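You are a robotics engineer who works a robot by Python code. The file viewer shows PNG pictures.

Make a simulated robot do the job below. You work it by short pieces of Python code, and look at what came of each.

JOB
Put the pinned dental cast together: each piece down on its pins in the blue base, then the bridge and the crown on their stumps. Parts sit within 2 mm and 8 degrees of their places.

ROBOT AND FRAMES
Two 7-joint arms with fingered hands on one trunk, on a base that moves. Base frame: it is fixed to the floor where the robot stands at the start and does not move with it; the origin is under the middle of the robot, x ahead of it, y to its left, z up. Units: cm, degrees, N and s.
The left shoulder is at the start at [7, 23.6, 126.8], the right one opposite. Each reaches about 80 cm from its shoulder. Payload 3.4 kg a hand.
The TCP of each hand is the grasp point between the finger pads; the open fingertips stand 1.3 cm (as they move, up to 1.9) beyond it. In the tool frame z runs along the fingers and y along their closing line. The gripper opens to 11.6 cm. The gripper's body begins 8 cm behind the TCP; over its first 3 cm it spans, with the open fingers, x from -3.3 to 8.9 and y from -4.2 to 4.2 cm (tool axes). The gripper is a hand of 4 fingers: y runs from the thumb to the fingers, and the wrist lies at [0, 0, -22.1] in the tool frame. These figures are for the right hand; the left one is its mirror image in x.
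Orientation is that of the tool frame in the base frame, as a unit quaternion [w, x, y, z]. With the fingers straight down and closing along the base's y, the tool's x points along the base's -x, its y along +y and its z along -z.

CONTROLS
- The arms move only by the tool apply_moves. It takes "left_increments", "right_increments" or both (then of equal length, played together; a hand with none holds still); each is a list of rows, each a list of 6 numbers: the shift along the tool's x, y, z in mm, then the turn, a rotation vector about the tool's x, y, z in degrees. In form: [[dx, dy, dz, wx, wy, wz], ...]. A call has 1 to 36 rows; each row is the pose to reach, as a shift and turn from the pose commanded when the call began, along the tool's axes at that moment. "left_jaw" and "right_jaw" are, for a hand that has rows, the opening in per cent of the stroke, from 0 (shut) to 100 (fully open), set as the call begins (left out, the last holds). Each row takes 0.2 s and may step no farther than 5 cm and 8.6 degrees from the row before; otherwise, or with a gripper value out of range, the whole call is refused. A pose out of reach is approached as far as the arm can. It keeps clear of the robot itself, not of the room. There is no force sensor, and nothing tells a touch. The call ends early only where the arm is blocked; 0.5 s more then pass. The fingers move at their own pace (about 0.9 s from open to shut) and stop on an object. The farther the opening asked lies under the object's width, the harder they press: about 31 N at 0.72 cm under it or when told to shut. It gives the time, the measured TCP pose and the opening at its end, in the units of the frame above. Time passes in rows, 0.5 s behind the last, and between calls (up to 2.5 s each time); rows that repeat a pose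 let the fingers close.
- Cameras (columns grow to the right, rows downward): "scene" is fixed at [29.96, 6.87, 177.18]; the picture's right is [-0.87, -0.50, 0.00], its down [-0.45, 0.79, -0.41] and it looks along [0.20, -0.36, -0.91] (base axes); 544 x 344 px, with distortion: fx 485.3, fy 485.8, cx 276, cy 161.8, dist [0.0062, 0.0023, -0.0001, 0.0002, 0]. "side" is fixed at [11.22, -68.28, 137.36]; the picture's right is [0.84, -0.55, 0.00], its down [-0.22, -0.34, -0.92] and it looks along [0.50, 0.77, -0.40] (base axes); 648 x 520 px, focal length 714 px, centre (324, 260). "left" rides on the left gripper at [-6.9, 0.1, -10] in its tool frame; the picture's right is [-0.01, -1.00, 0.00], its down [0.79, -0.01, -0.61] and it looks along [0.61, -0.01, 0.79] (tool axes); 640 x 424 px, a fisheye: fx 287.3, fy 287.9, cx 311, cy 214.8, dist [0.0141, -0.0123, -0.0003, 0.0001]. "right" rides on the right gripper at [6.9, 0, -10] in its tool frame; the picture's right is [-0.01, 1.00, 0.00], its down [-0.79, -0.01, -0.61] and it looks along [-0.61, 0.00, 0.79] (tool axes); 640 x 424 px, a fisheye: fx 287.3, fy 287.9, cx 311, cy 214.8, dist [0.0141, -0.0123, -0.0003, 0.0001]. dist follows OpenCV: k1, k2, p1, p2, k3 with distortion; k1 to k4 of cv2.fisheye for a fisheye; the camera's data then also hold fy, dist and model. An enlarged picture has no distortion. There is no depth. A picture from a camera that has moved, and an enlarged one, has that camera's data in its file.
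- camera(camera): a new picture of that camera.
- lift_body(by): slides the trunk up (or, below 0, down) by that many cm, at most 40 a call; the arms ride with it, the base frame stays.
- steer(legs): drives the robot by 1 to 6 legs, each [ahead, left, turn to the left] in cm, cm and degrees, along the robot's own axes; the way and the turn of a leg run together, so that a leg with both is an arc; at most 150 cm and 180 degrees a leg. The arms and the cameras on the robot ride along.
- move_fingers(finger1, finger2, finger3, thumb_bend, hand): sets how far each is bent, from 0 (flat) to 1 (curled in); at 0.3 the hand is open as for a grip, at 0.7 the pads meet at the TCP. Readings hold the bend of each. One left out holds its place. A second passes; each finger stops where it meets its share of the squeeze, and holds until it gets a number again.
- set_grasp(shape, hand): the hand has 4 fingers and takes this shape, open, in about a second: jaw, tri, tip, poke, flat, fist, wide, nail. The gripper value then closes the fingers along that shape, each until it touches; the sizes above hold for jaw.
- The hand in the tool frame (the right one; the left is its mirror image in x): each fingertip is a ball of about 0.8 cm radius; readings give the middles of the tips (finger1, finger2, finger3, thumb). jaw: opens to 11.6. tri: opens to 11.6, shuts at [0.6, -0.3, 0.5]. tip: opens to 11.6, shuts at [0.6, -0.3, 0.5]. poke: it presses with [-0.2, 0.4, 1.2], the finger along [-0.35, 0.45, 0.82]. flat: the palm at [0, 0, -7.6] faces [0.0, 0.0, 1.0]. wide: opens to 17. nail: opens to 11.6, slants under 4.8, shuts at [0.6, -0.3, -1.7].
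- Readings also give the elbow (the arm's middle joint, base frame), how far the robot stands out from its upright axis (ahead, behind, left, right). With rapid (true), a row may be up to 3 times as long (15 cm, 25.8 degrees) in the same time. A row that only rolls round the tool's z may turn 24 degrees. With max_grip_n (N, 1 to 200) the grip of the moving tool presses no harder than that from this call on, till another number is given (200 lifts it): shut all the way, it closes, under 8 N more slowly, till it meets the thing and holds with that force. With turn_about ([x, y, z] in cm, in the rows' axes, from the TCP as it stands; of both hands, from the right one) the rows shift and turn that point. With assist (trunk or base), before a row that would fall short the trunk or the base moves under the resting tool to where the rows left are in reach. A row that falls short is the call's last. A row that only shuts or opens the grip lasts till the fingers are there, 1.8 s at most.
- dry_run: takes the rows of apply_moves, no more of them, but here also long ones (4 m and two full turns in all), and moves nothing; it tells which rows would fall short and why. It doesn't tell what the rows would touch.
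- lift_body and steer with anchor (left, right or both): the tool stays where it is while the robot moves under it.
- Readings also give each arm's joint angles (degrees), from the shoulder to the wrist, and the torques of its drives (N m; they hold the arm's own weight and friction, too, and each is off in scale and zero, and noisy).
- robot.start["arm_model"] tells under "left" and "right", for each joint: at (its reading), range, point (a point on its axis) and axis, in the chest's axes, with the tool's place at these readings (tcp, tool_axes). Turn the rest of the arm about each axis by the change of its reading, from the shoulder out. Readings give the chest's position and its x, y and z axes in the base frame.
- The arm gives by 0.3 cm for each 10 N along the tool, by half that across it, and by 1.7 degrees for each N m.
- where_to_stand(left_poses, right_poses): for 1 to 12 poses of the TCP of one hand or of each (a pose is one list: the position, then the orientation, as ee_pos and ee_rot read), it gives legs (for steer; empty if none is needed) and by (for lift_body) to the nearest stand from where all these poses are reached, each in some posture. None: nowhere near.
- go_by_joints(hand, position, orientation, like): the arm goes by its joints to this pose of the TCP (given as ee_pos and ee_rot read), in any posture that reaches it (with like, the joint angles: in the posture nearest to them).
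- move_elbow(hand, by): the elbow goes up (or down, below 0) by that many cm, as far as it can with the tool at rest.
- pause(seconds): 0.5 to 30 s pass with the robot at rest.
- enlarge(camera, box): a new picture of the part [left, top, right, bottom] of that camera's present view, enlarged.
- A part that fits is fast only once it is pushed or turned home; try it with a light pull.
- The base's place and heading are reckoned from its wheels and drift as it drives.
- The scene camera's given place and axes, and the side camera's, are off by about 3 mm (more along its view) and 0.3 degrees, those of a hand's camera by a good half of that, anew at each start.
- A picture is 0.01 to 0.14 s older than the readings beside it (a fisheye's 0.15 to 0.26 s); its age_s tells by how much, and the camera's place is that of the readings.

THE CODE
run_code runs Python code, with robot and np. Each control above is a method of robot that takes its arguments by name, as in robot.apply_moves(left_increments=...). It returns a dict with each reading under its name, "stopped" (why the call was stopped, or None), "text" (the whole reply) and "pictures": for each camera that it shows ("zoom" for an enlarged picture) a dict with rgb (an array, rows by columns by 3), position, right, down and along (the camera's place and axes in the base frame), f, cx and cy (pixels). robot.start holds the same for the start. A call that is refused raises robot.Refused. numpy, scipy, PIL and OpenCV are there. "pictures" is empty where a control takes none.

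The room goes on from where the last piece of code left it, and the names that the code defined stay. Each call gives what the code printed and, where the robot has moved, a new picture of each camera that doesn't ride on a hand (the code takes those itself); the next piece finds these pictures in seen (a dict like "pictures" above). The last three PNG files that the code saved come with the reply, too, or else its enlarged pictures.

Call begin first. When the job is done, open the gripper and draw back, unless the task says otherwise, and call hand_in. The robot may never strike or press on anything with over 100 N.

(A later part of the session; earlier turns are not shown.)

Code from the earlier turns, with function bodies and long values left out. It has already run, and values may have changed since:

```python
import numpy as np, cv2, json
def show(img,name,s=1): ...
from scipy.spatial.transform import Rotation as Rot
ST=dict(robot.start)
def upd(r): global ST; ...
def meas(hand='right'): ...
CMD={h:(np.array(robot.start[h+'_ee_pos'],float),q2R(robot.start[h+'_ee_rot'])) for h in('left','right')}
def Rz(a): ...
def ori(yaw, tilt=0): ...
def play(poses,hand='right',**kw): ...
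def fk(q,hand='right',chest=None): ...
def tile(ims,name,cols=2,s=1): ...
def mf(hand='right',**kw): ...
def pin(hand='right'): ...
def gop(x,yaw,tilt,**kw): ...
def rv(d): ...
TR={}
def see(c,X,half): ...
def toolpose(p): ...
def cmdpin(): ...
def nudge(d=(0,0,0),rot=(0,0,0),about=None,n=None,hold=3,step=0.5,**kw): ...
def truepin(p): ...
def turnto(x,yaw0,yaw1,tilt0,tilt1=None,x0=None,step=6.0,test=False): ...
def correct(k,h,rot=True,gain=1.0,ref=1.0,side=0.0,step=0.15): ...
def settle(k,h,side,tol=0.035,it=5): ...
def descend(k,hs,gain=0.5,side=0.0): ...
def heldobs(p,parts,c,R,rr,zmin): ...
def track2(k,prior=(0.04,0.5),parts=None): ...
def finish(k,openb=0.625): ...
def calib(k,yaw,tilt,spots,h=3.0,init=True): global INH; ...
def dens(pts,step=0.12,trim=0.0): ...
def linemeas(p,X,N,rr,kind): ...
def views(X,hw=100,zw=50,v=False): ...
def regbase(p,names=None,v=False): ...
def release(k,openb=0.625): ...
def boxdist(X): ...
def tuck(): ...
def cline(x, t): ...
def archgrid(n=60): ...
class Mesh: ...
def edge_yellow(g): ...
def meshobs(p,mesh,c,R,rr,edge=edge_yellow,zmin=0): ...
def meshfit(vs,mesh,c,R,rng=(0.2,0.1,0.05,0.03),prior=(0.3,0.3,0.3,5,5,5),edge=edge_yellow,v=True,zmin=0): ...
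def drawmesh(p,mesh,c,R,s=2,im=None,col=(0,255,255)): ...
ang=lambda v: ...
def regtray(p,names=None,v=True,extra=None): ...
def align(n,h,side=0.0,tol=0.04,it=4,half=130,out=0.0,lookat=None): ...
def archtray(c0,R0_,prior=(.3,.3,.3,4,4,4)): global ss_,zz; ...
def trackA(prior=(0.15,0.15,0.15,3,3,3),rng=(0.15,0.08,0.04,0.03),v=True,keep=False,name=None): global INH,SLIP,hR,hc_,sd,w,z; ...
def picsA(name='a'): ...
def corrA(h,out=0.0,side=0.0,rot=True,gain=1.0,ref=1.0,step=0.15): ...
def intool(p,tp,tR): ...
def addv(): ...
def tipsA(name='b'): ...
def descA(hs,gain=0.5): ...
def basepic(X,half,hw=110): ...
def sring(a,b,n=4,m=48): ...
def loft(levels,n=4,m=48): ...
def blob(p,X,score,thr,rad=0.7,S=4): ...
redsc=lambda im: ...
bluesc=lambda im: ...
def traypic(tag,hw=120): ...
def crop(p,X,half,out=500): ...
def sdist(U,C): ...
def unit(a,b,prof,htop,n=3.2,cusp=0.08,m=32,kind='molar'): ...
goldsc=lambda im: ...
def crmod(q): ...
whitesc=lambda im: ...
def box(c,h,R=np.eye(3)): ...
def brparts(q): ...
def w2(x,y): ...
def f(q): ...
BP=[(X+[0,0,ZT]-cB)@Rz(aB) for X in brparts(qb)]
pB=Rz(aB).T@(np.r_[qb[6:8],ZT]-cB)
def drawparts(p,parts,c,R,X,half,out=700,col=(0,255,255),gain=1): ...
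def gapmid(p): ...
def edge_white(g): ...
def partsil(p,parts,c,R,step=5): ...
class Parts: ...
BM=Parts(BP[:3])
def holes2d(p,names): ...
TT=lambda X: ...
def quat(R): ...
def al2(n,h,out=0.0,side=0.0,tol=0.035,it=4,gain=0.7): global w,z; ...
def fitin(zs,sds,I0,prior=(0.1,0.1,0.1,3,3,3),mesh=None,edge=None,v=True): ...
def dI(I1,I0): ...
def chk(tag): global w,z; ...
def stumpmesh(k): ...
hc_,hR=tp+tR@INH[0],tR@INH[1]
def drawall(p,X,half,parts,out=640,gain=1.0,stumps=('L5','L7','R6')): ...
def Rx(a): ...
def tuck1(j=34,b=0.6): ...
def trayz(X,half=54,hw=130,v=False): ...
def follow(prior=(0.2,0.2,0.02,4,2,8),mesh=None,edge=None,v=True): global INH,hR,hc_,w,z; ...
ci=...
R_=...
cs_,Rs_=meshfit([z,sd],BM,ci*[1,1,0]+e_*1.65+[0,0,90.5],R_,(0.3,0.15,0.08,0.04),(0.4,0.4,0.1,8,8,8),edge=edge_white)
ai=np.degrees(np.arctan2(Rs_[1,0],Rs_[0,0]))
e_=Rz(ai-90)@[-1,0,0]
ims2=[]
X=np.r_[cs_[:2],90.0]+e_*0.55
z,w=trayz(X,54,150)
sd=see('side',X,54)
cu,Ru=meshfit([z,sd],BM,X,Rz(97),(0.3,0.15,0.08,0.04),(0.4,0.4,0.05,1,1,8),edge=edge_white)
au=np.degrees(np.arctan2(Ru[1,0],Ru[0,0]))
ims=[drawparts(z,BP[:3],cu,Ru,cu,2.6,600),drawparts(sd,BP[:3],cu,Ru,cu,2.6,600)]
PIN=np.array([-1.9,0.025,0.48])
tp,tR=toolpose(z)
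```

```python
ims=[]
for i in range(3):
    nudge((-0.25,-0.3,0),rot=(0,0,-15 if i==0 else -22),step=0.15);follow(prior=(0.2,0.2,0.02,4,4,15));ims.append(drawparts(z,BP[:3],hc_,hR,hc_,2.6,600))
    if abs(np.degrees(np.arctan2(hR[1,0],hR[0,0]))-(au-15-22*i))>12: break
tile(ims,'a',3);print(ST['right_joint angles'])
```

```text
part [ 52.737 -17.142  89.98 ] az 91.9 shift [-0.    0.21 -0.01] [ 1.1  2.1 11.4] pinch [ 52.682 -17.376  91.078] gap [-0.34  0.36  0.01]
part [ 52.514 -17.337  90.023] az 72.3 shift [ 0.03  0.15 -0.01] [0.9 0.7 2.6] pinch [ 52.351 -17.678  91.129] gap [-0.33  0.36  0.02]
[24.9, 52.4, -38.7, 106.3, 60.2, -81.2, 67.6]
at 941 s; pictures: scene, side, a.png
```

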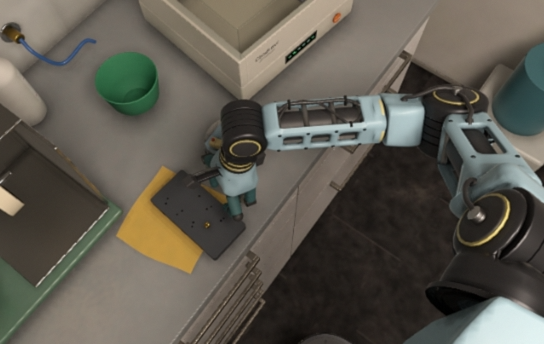

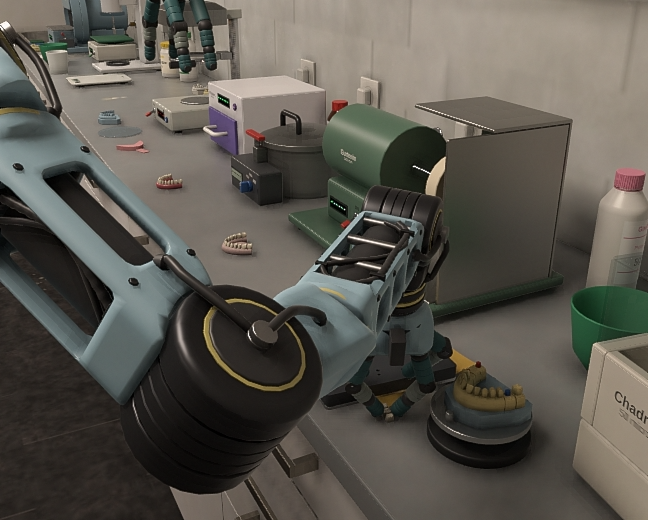

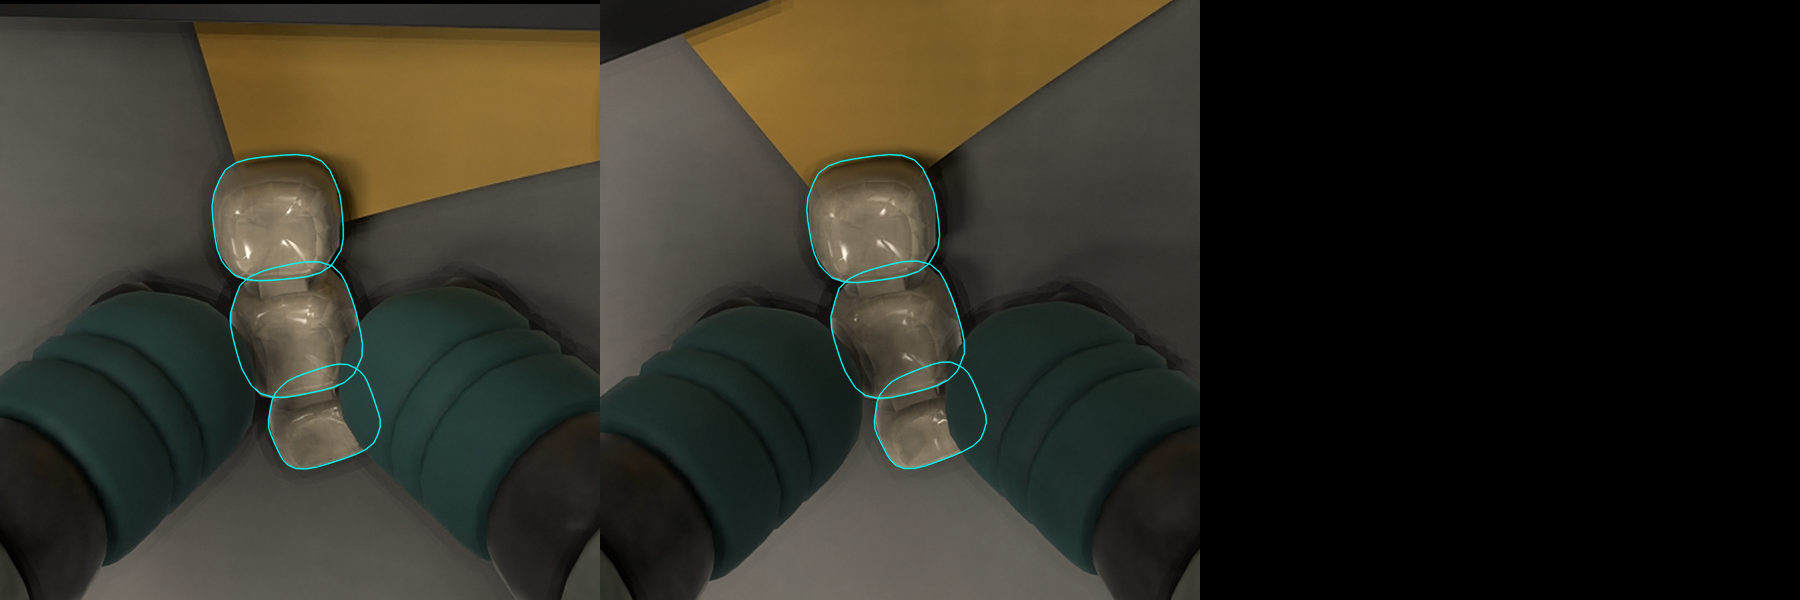

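```python
ims=[]
for i in range(3):
    nudge((-0.4,0.1,-0.02 if i==0 else 0),rot=(0,0,-13.5),step=0.12);follow(prior=(0.2,0.2,0.02,4,4,15));ims.append(drawparts(z,BP[:3],hc_,hR,hc_,2.6,600))
    if abs(np.degrees(np.arctan2(hR[1,0],hR[0,0]))-(72-13.5*(i+1)))>12 or hR[2,2]<0.97: break
tile(ims,'a',3);print(ST['right_joint angles'])
```

```text
part [ 52.237 -17.313  90.021] az 55.3 shift [ 0.01  0.02 -0.01] [-1.2  1.3 -3.5] pinch [ 51.986 -17.621  91.138] gap [-0.34  0.36  0.01]
part [ 51.914 -17.352  89.957] az 41.2 shift [-0.01 -0.04 -0.01] [-0.5  0.3 -0.6] pinch [ 51.612 -17.547  91.082] gap [-0.34  0.36  0.01]
part [ 51.598 -17.22   89.954] az 26.6 shift [ 0.08  0.09 -0.01] [ 1.6  1.4 -1.1] pinch [ 51.177 -17.434  91.089] gap [-0.34  0.36  0.01]
[19.0, 51.1, -35.3, 112.4, 47.9, -83.4, 111.8]
at 948 s; pictures: scene, side, a.png
```

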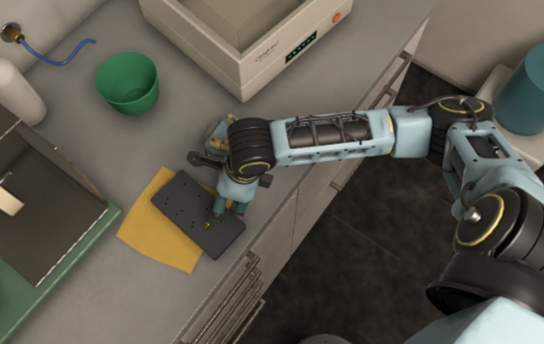

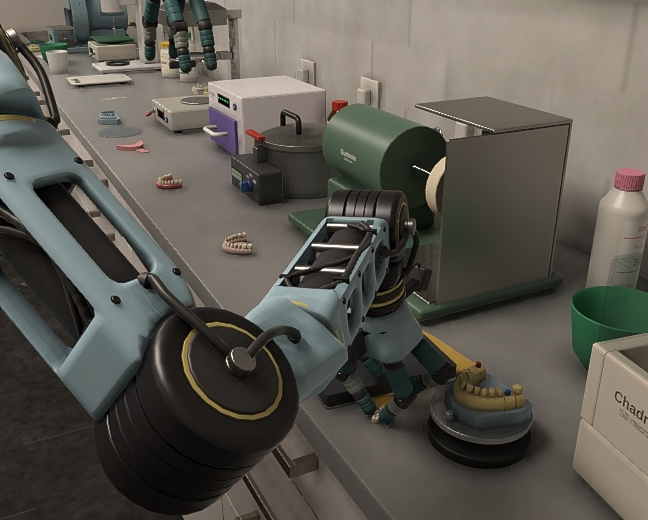

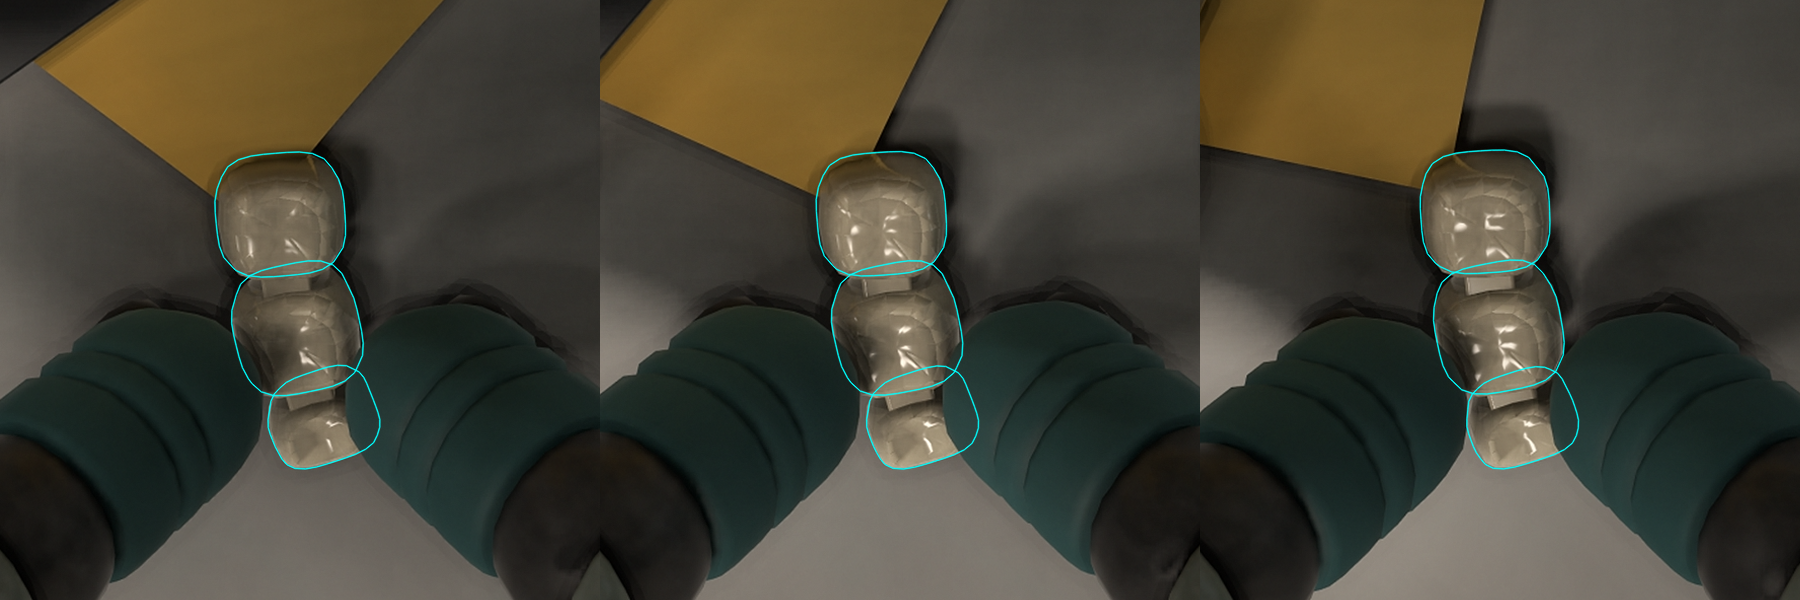

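```python
for i in range(2): upd(robot.move_fingers(hand='right',finger2=0.62,finger3=0.62))
print(ST['right_fingertips'])
nudge((0,0,3.2),step=0.3);yawn=180+au-15-22-40.5
TL=-66
turnto([50.5,-17.5,95.5],yawn,206.6,-12,TL,test=True)
turnto([50.5,-17.5,95.5],yawn,206.6,-12,TL)
for i in range(2): upd(robot.move_fingers(hand='right',thumb_bend=0.33,finger1=0.56))
print(ST['right_fingertips'])
upd(robot.pause(seconds=0.8));z,w=trayz(hc_,54,170,v=True);sd=see('side',hc_,54)
cu,Ru=meshfit([z,sd],BM,hc_*[1,1,0]+[0,0,89.99],Rz(26.6),(0.3,0.15,0.08,0.04),(0.4,0.4,0.02,1,1,8),edge=edge_white);au=np.degrees(np.arctan2(Ru[1,0],Ru[0,0]));print(cu,au)
tile([w,drawparts(z,BP[:3],cu,Ru,cu,2.6,640),drawparts(sd,BP[:3],cu,Ru,cu,2.6,640)],'a',3)
```

```text
[[1.95, 2.61, -1.64], [-1.92, 1.98, 0.62], [-1.89, -1.97, 0.42], [1.86, -2.59, -1.63]]
every row is in reach
right fingertips at the last pose, as now bent (base frame): [[51.4, -20.0, 99.7], [51.4, -19.3, 95.4], [49.7, -15.8, 95.4], [49.0, -15.4, 99.7]]
at [ 50.613 -17.649  95.38 ] [-44.8, 60.5, 3.5, 126.6, 4.5, -6.7, 131.6] [7.55, -39.78, 118.19]
[[1.86, 2.61, 0.41], [-1.92, 1.98, 0.62], [-1.89, -1.97, 0.42], [1.89, -6.22, 0.47]]
regtray 10 0.049 [-0.079  0.119  0.057  0.032 -0.043  0.04 ]
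meshfit [(152, 0.005, 0.008), (123, 0.006, 0.009)]
[ 51.615 -17.27   90.   ] 26.679892290938827
at 960 s; pictures: scene, side, a.png
```

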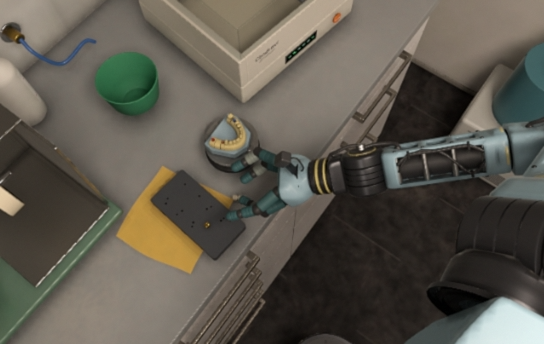

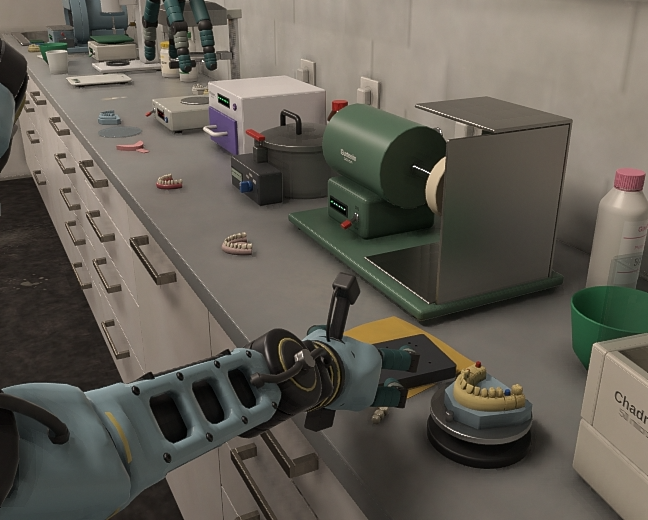

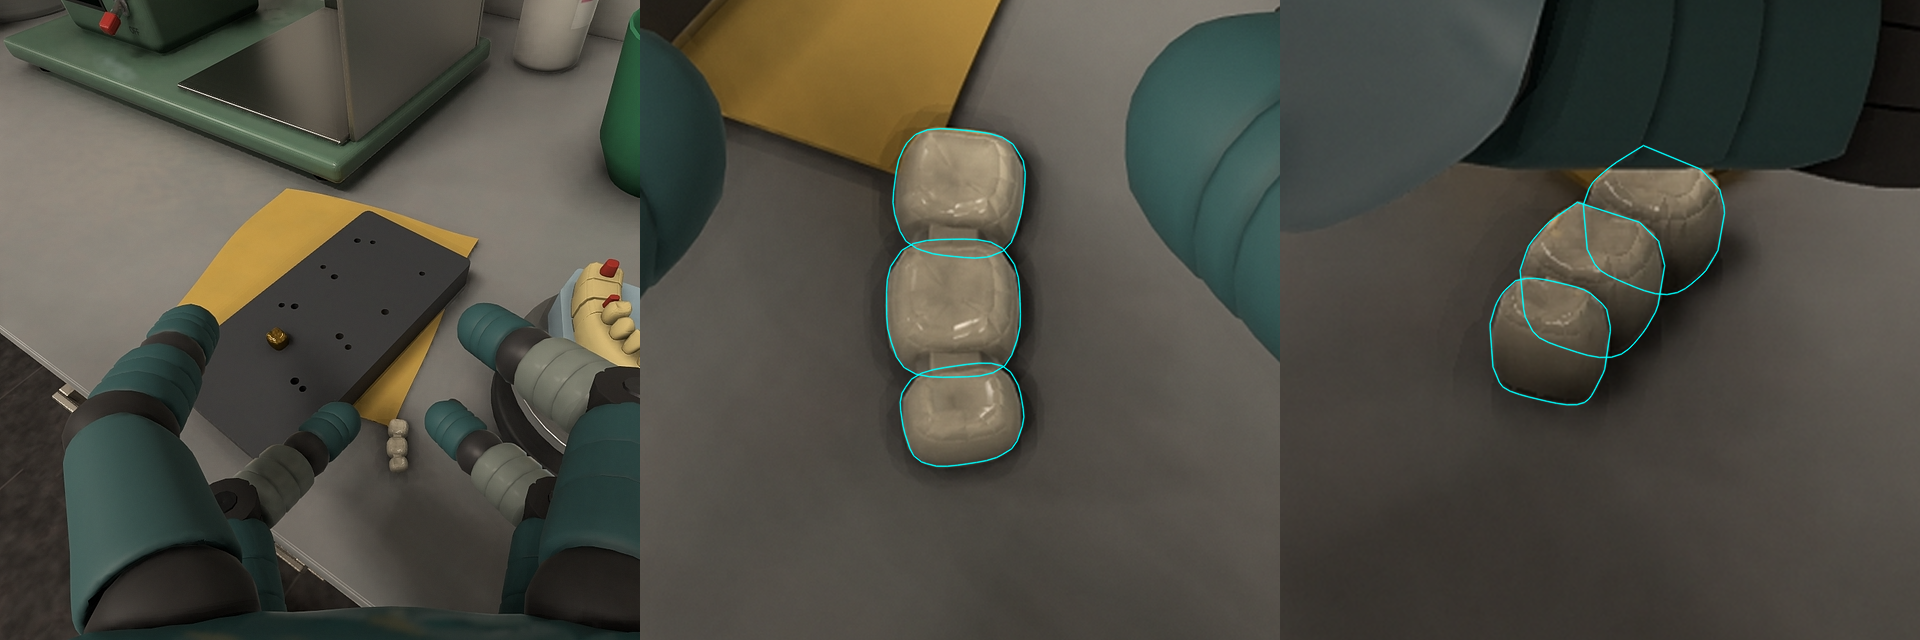

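```python
r=upd(robot.move_elbow(hand='right',by=-12));print(ST['right_joint angles'],ST['right_elbow'],pin()-cmdpin())
TR['bridge']=(np.r_[(cu+Ru@pB)[:2],90.0],au)
gop(TR['bridge'][0]+[0,0,2.6],180+au,TL,step=0.5,hold=2)
mf(finger2=0.635,finger3=0.635)
d=al2('bridge',1.3,it=2);d=al2('bridge',0.95,it=4)
print(ST['right_joint angles'],gapmid(z),np.degrees(Rot.from_matrix(toolpose(z)[1]@ori(180+au,TL).T).as_rotvec())@Rz(au))
tile([w,drawparts(z,BP[:3],cu,Ru,cu,2.6,640)],'a',2)
```

```text
[-34.6, 13.6, 17.1, 126.6, 66.3, -42.6, 38.9] [2.24, -22.83, 106.55] [ 0.064 -0.152 -0.13 ]
right at [ 51.88 -17.19  94.42] err [ 0.065 -0.114 -0.111] [0.038 0.262 0.134] q [-31.9, 13.5, 14.3, 120.3, 67.9, -39.8, 34.3]
{'finger2': 0.635, 'finger3': 0.635} w 7.49 [[1.96, 2.76, 0.37], [-1.95, 1.83, 0.57], [-1.89, -1.97, 0.42], [1.89, -6.22, 0.47]] [0.56, 0.63, 0.63, 0.32]
pinch in part frame [-0.008  0.015  2.58 ] read h 2.48 cmd 2.6 tq [1.24, 2.48, 1.29, 4.94, 0.4, 0.4, -0.02]
pinch in part frame [-0.016 -0.059  1.269] read h 1.15 cmd 1.32 tq [1.36, 2.34, 1.35, 4.84, 0.39, 0.38, -0.01]
pinch in part frame [-0.016 -0.059  1.267] read h 1.15 cmd 1.32 tq [1.19, 2.54, 1.37, 4.91, 0.39, 0.37, -0.02]
pinch in part frame [0.049 0.02  0.936] read h 0.86 cmd 1.0 tq [1.31, 2.46, 1.31, 4.94, 0.4, 0.35, -0.02]
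pinch in part frame [-0.051 -0.017  0.983] read h 0.87 cmd 1.01 tq [1.3, 2.42, 1.34, 4.93, 0.4, 0.37, -0.03]
pinch in part frame [0.033 0.056 0.939] read h 0.91 cmd 0.99 tq [1.22, 2.62, 1.29, 4.94, 0.4, 0.37, -0.02]
[-31.5, 13.3, 13.2, 117.1, 70.0, -38.2, 30.7] (np.float64(-1.0550000000000246), np.float64(1.0649999999999302), np.float64(0.00499999999995282)) [0.19  0.188 0.115]
at 974 s; pictures: scene, side, a.png
```

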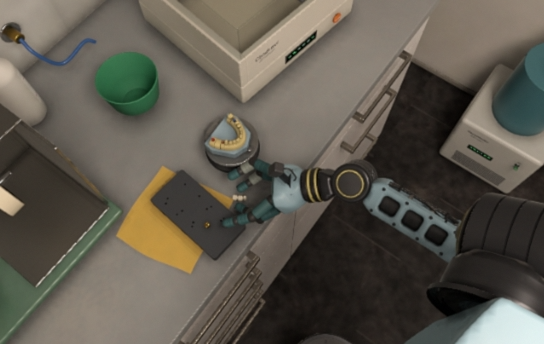

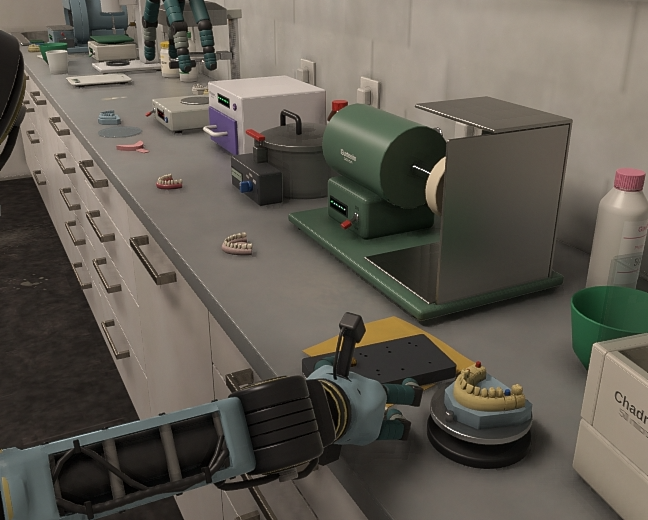

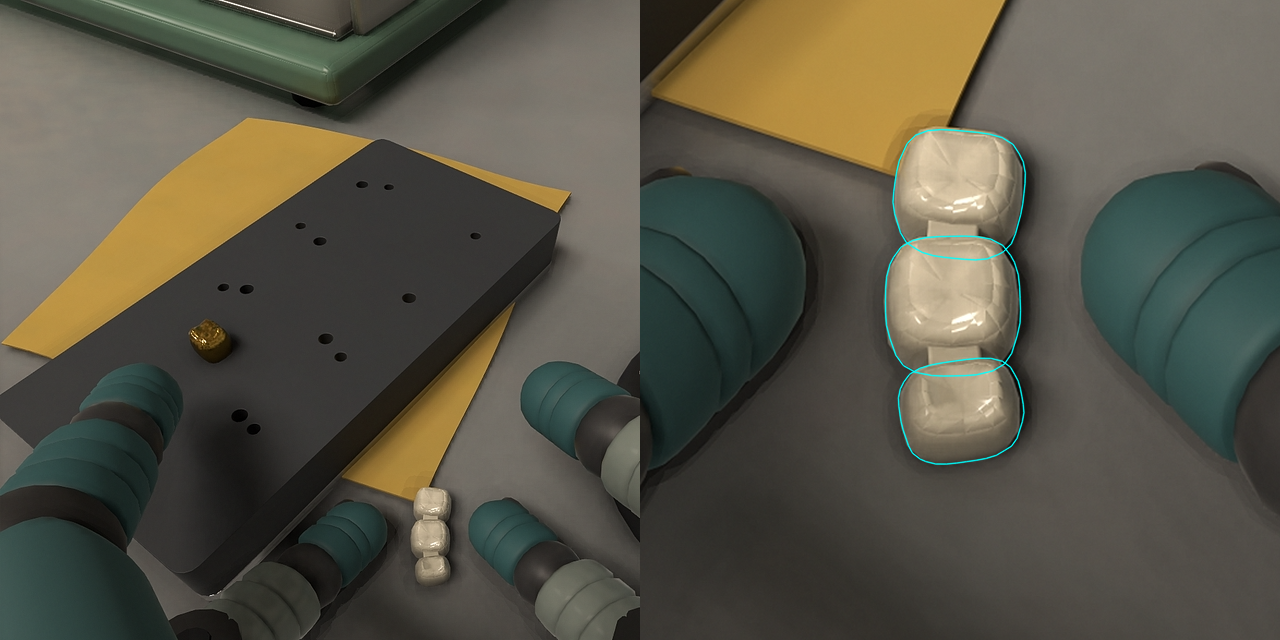

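```python
mf(finger2=0.655,finger3=0.655)
def force(tq0):
    q=np.array(ST['right_joint angles']);x=lambda q:(lambda p,R,_:p+R@PIN)(*fk(q));J=np.array([(x(q+np.eye(7)[i]*0.1)-x(q-np.eye(7)[i]*0.1))/np.radians(0.2)/100 for i in range(7)])
    W=np.array([1,1,1,1,2,3,0.]);return -np.linalg.lstsq(J*W[:,None],(np.array(ST['right_joint torques'])-tq0)*W,rcond=None)[0]
d=al2('bridge',0,it=1);tq0=np.array(ST['right_joint torques'])
for i in range(6):
    nudge(Rz(au)@[-0.4*d[0],-0.4*d[1],-0.07]);d=al2('bridge',0,it=1);F=force(tq0);print('   F',F.round(1),np.round(gapmid(z),2))
    if F[2]>3.0: break
show(drawparts(z,BP[:3],cu,Ru,cu,2.6,640),'a')
```

```text
{'finger2': 0.655, 'finger3': 0.655} w 7.49 [[1.96, 2.76, 0.37], [-1.86, 1.54, 0.48], [-1.88, -1.57, 0.41], [1.89, -6.22, 0.47]] [0.56, 0.65, 0.65, 0.32]
pinch in part frame [0.031 0.054 0.94 ] read h 0.91 cmd 0.99 tq [1.39, 2.41, 1.31, 4.92, 0.41, 0.35, -0.02]
pinch in part frame [0.03  0.02  0.886] read h 0.86 cmd 0.92 tq [1.32, 2.42, 1.32, 4.9, 0.39, 0.36, -0.02]
   F [0.1 0.1 0. ] [-0.77  0.78  0.  ]
pinch in part frame [ 0.013 -0.029  0.809] read h 0.77 cmd 0.85 tq [1.32, 2.32, 1.34, 4.92, 0.39, 0.37, -0.03]
   F [0.  0.1 0. ] [-0.77  0.76 -0.01]
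pinch in part frame [-0.061  0.056  0.84 ] read h 0.94 cmd 0.78 tq [0.67, 2.2, 0.89, 3.88, 0.11, 0.17, 0.01]
   F [-1.  -0.4  2.9] [-0.71  0.66 -0.02]
pinch in part frame [0.065 0.079 0.758] read h 0.78 cmd 0.71 tq [-0.4, 2.42, 1.53, 3.65, 0.06, 0.05, -0.03]
   F [2.6 1.3 1.8] [-0.69  0.88  0.09]
pinch in part frame [0.    0.052 0.776] read h 0.79 cmd 0.64 tq [-0.34, 2.45, 1.09, 2.93, -0.12, -0.03, -0.03]
   F [0.3 0.5 4.3] [-0.7   1.09  0.2 ]
at 985 s; pictures: scene, side, a.png
```

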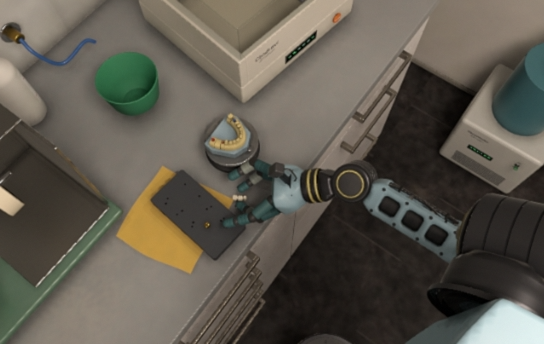

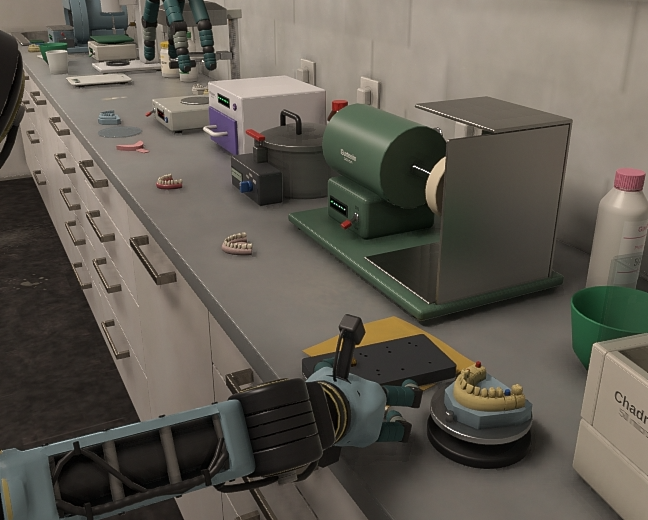

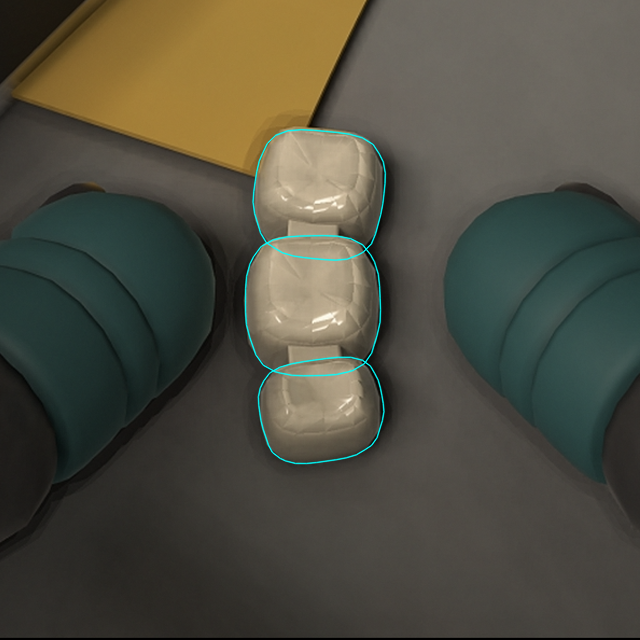

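```python
nudge((0,0,0.07));ims=[]
for b in(0.67,0.683,0.695):
    upd(robot.move_fingers(hand='right',finger2=b,finger3=b));d=al2('bridge',0,it=1);print('   ',b,'F',force(tq0).round(1),np.round(gapmid(z),2),ST['right_fingertips'][1:3])
    ims.append(drawparts(z,BP[:3],cu,Ru,cu+[0,0,.4],2.2,600))
tile(ims,'a',3)
```

```text
pinch in part frame [-0.022  0.123  0.812] read h 0.77 cmd 0.71 tq [-0.16, 2.21, 1.18, 2.43, -0.26, 0.06, -0.15]
    0.67 F [-1.6  0.5  5.9] [-0.39  0.47  0.04] [[-1.91, 1.18, 0.26], [-1.9, -1.2, 0.52]]
pinch in part frame [-0.069  0.024  0.82 ] read h 0.92 cmd 0.71 tq [-0.18, 2.71, 1.03, 2.41, -0.16, -0.05, -0.05]
    0.683 F [-0.9  0.4  5.6] [-0.37  0.31 -0.03] [[-1.97, 1.16, 0.56], [-1.87, -1.16, 0.49]]
pinch in part frame [-0.043  0.008  0.832] read h 0.77 cmd 0.71 tq [-0.83, 2.16, 0.57, 2.34, -0.23, -0.29, 0.03]
    0.695 F [ 0.  -0.3  6. ] [-0.24  0.26  0.01] [[-1.84, 1.02, 0.6], [-1.91, -0.99, 0.45]]
at 993 s; pictures: scene, side, a.png
```

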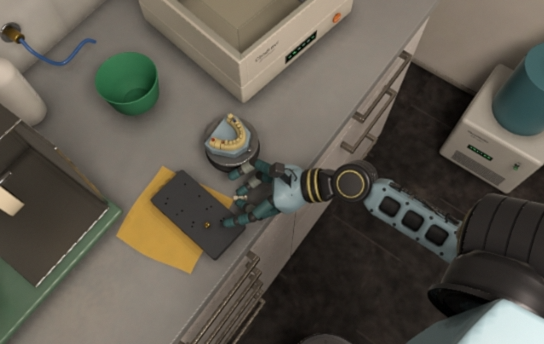

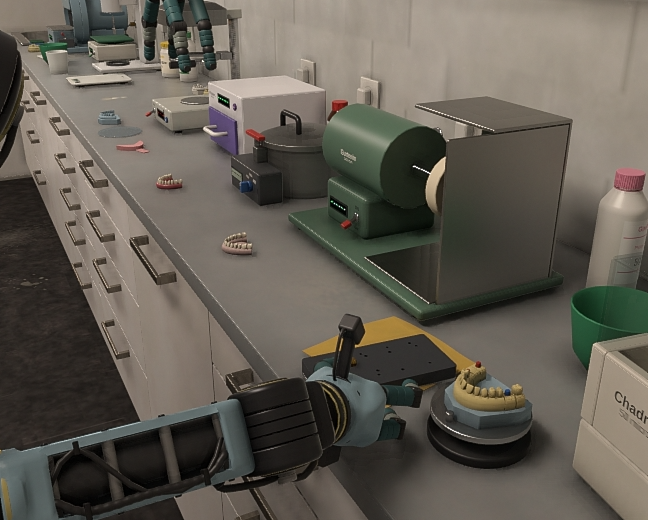

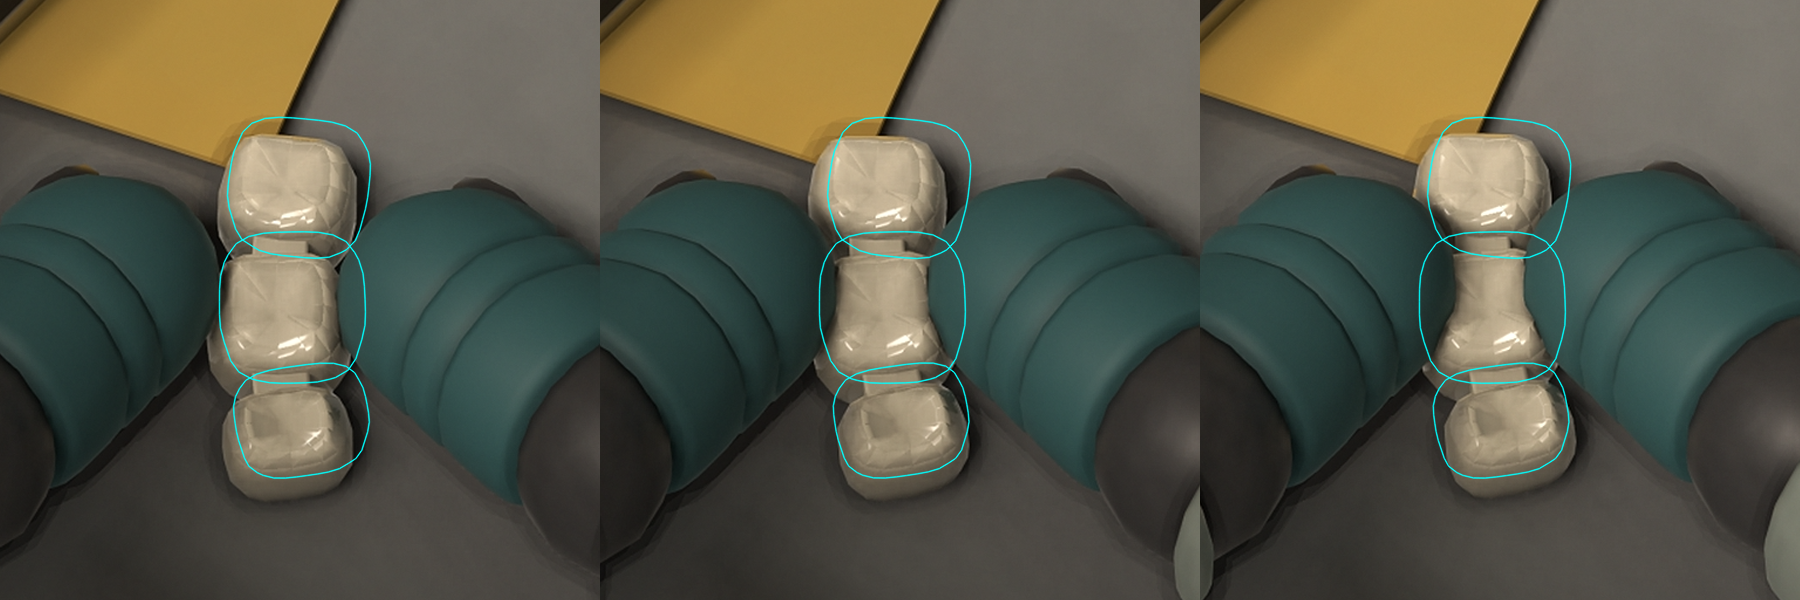

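```python
Z2=z;tp,tR=toolpose(z)
c2,R2=meshfit([z],BM,cu+Rz(au)@[-0.14,0,0],Rz(au+4),(0.15,0.08,0.05,0.03),(0.2,0.2,0.003,0.1,0.1,5),edge=edge_white)
INH=(tR.T@(c2-tp),tR.T@R2);INH0=INH;print('pinch in bridge frame',R2.T@(truepin(z)-c2))
def chk(tag,keep=True):
    global z,INH
    upd(robot.pause(seconds=0.6));tp,tR=meas();X=tp+tR@INH[0];z=see('right',X+[0,0,.4],54);I=fitin([z],[],INH,v=False);print(tag,dI(I,INH0),np.round(gapmid(z),3),'h',round(pin()[2]-90,2))
    if keep: INH=I
    tp,tR=toolpose(z);return drawparts(z,BP[:3],tp+tR@INH0[0],tR@INH0[1],X+[0,0,.4],2.2,500)
ims=[chk('down')]
nudge((0,0,0.6),step=0.1);ims.append(chk('lifted'))
upd(robot.pause(seconds=4));ims.append(chk('4 s'))
tile(ims,'a',3)
```

```text
meshfit [(88, 0.005, 0.008)]
pinch in bridge frame [0.018 0.022 0.832]
down (array([ 0.04 , -0.029, -0.136]), array([-0.3,  0.1, -0.3])) [-0.22   0.275  0.027] h 0.77
lifted (array([-0.011,  0.075, -0.225]), array([-0.9, -1.1, -1.7])) [-0.3    0.145 -0.078] h 1.18
4 s (array([ 0.004,  0.075, -0.243]), array([-1.2, -1.8, -1.7])) [-0.305  0.145 -0.08 ] h 1.17
at 1000 s; pictures: scene, side, a.png
```

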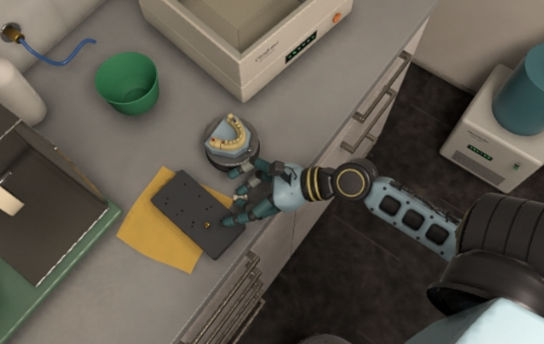

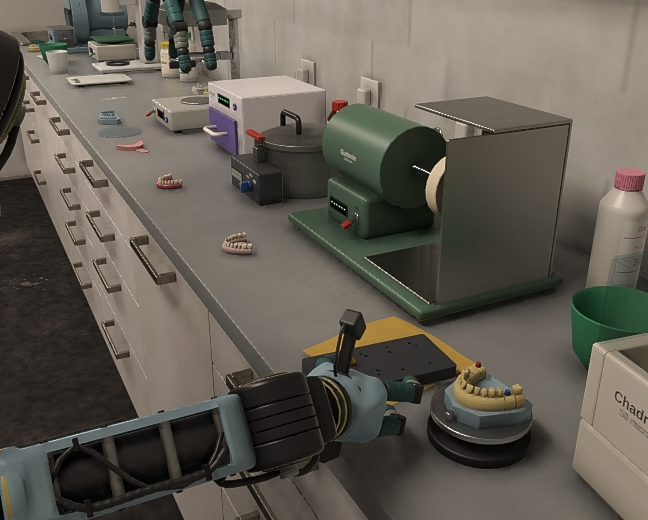

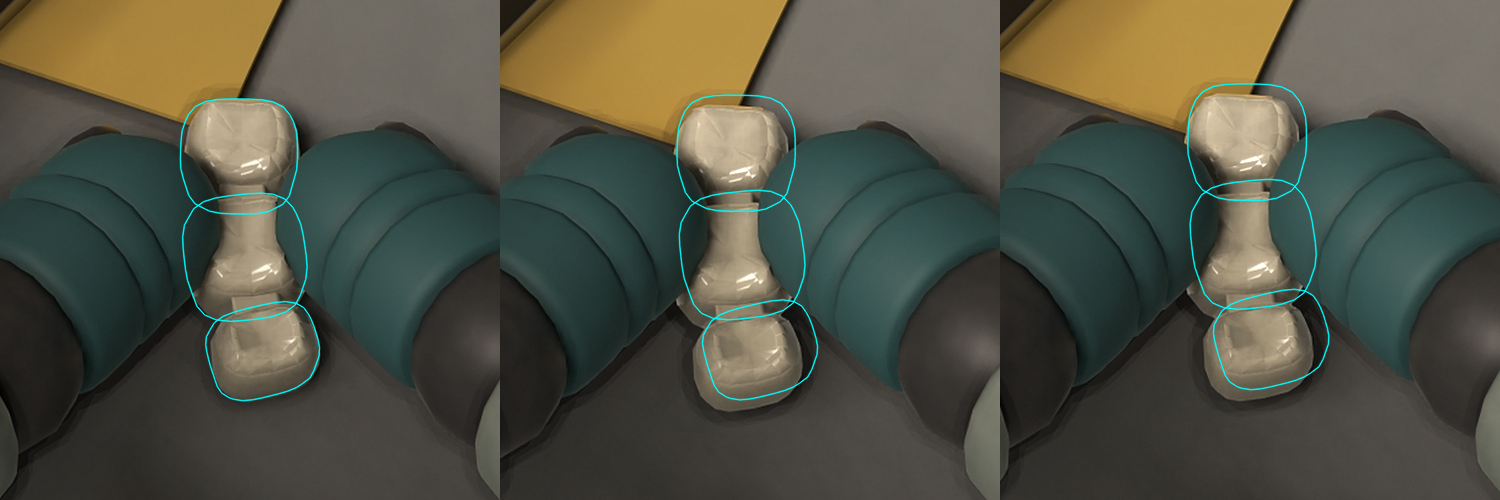

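```python
INH0=INH
nudge((0,0,0.5),step=0.1);ims=[chk('higher')]
def shake(dv,rot=(0,0,0),n=3):
    p0,Ra=CMD['right'];c=cmdpin();ps=[]
    for i in range(n):
        for s_ in(1,-1):
            Q=rv(np.array(rot,float)*s_);ps.append((c+Q@(p0-c)+s_*np.array(dv,float),Q@Ra))
    play(ps+[(p0,Ra)]*3)
if abs(dI(INH,INH0)[0][2])<0.12:
    shake(Rz(au)@[0,0.5,0]);ims.append(chk('side'))
    shake(Rz(au)@[0.5,0,0]);ims.append(chk('along'))
    shake((0,0,0.3));ims.append(chk('vertical'))
    shake((0,0,0),(0,0,3));ims.append(chk('yaw'))
    upd(robot.pause(seconds=10));ims.append(chk('10 s'))
tile(ims,'a',3)
```

```text
higher (array([ 0.003, -0.001, -0.004]), array([-0.2, -0.3,  0.1])) [-0.305  0.145 -0.08 ] h 1.72
side (array([-0.002, -0.004, -0.023]), array([-0.1, -0.3, -0.1])) [-0.295  0.145 -0.075] h 1.72
along (array([-0.005, -0.008, -0.008]), array([-0.4, -0.9, -0.1])) [-0.29   0.145 -0.073] h 1.73
vertical (array([-0.012, -0.009,  0.016]), array([-0.6, -1.4, -0.1])) [-0.29   0.145 -0.073] h 1.71
yaw (array([ 0.041, -0.072,  0.034]), array([-0. , -1.1, -1.1])) [-0.005 -0.    -0.003] h 1.71
10 s (array([ 0.081, -0.073,  0.048]), array([-1. , -1.1, -1.1])) [-0.005 -0.    -0.003] h 1.71
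at 1023 s; pictures: scene, side, a.png
```

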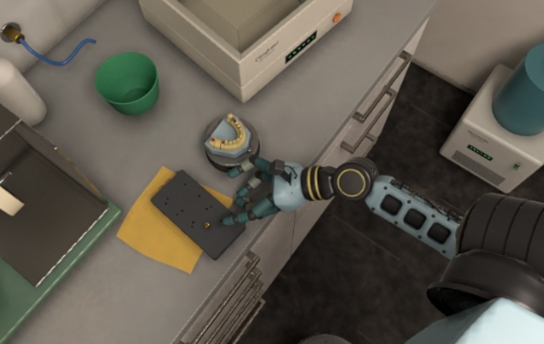

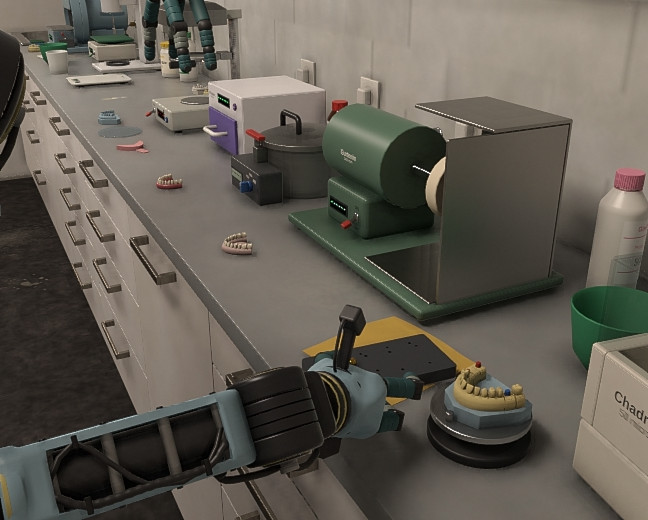

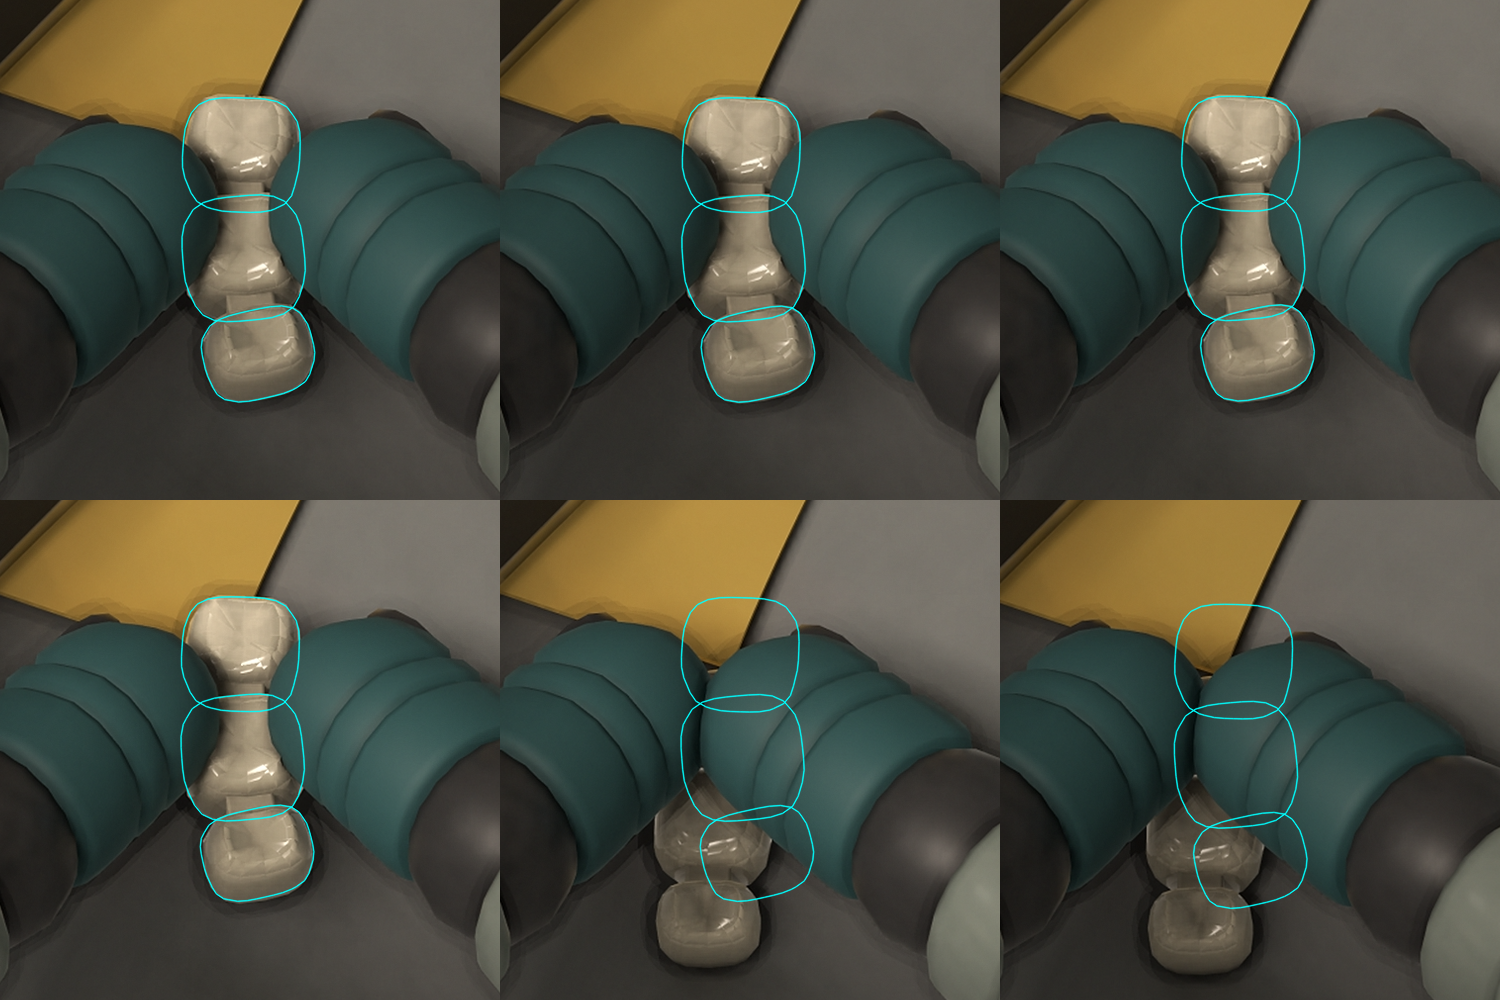

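```python
print(ST['right_fingertips'],ST['right_bend'],ST['right_joint angles'],ST['right_grip_width'],ST['right_shape']);print(ST['text'])
z,w=trayz(cu,70,170,v=True);sd=see('side',cu+[0,0,1],70);sc=see('scene',cu+[-2,0,2],46)
tile([w,z,sd,sc],'a',2)
```

```text
[[1.96, 2.76, 0.37], [-1.92, 0.24, 0.29], [-1.87, -1.13, 0.48], [1.89, -6.22, 0.47]] [0.56, 0.73, 0.68, 0.32] [-32.1, 14.6, 13.2, 118.8, 69.1, -37.8, 33.4] 7.49 fingers
time: 1023.4
left_ee_pos: [50.63, 29.85, 123.3]
left_ee_rot: [-0.001, 0.0, 1.0, 0.0]
left_grip_width: 11.59
left_shape: jaw
left_bend: [0.3, 0.3, 0.3, 0.3]
left_fingertips: [[-1.92, 6.58, 0.46], [1.89, 6.62, 0.5], [1.83, -6.6, 0.54], [-1.9, -6.59, 0.46]]
left_joint angles: [111.4, 54.7, -86.9, 107.6, -71.5, 105.5, -34.1]
left_joint torques: [6.13, -0.22, 3.84, -1.14, 0.04, 0.02, 0.05]
left_elbow: [32.04, 52.18, 136.48]
right_ee_pos: [51.8, -17.07, 93.64]
right_ee_rot: [-0.126, 0.817, 0.192, 0.528]
right_grip_width: 7.49
right_shape: fingers
right_bend: [0.56, 0.73, 0.68, 0.32]
right_fingertips: [[1.96, 2.76, 0.37], [-1.92, 0.24, 0.29], [-1.87, -1.13, 0.48], [1.89, -6.22, 0.47]]
right_joint angles: [-32.1, 14.6, 13.2, 118.8, 69.1, -37.8, 33.4]
right_joint torques: [1.3, 2.54, 1.39, 4.89, 0.4, 0.41, -0.02]
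right_elbow: [3.51, -23.24, 106.11]
trunk travel left (down, up): [-80.4, 13.6]
robot x, y, heading: [8.08, 7.79, -0.1]
stands out: [52.1, 26.3, 50.8, 40.3]
chest position: [8.32, 8.09, 129.65]
chest axes: [[1.0, -0.0006, -0.0016], [0.0006, 1.0, -0.0001], [0.0016, 0.0001, 1.0]]
regtray 9 0.045 [-0.012 -0.037  0.071  0.057 -0.015  0.019]
at 1023 s; pictures: a.png
```

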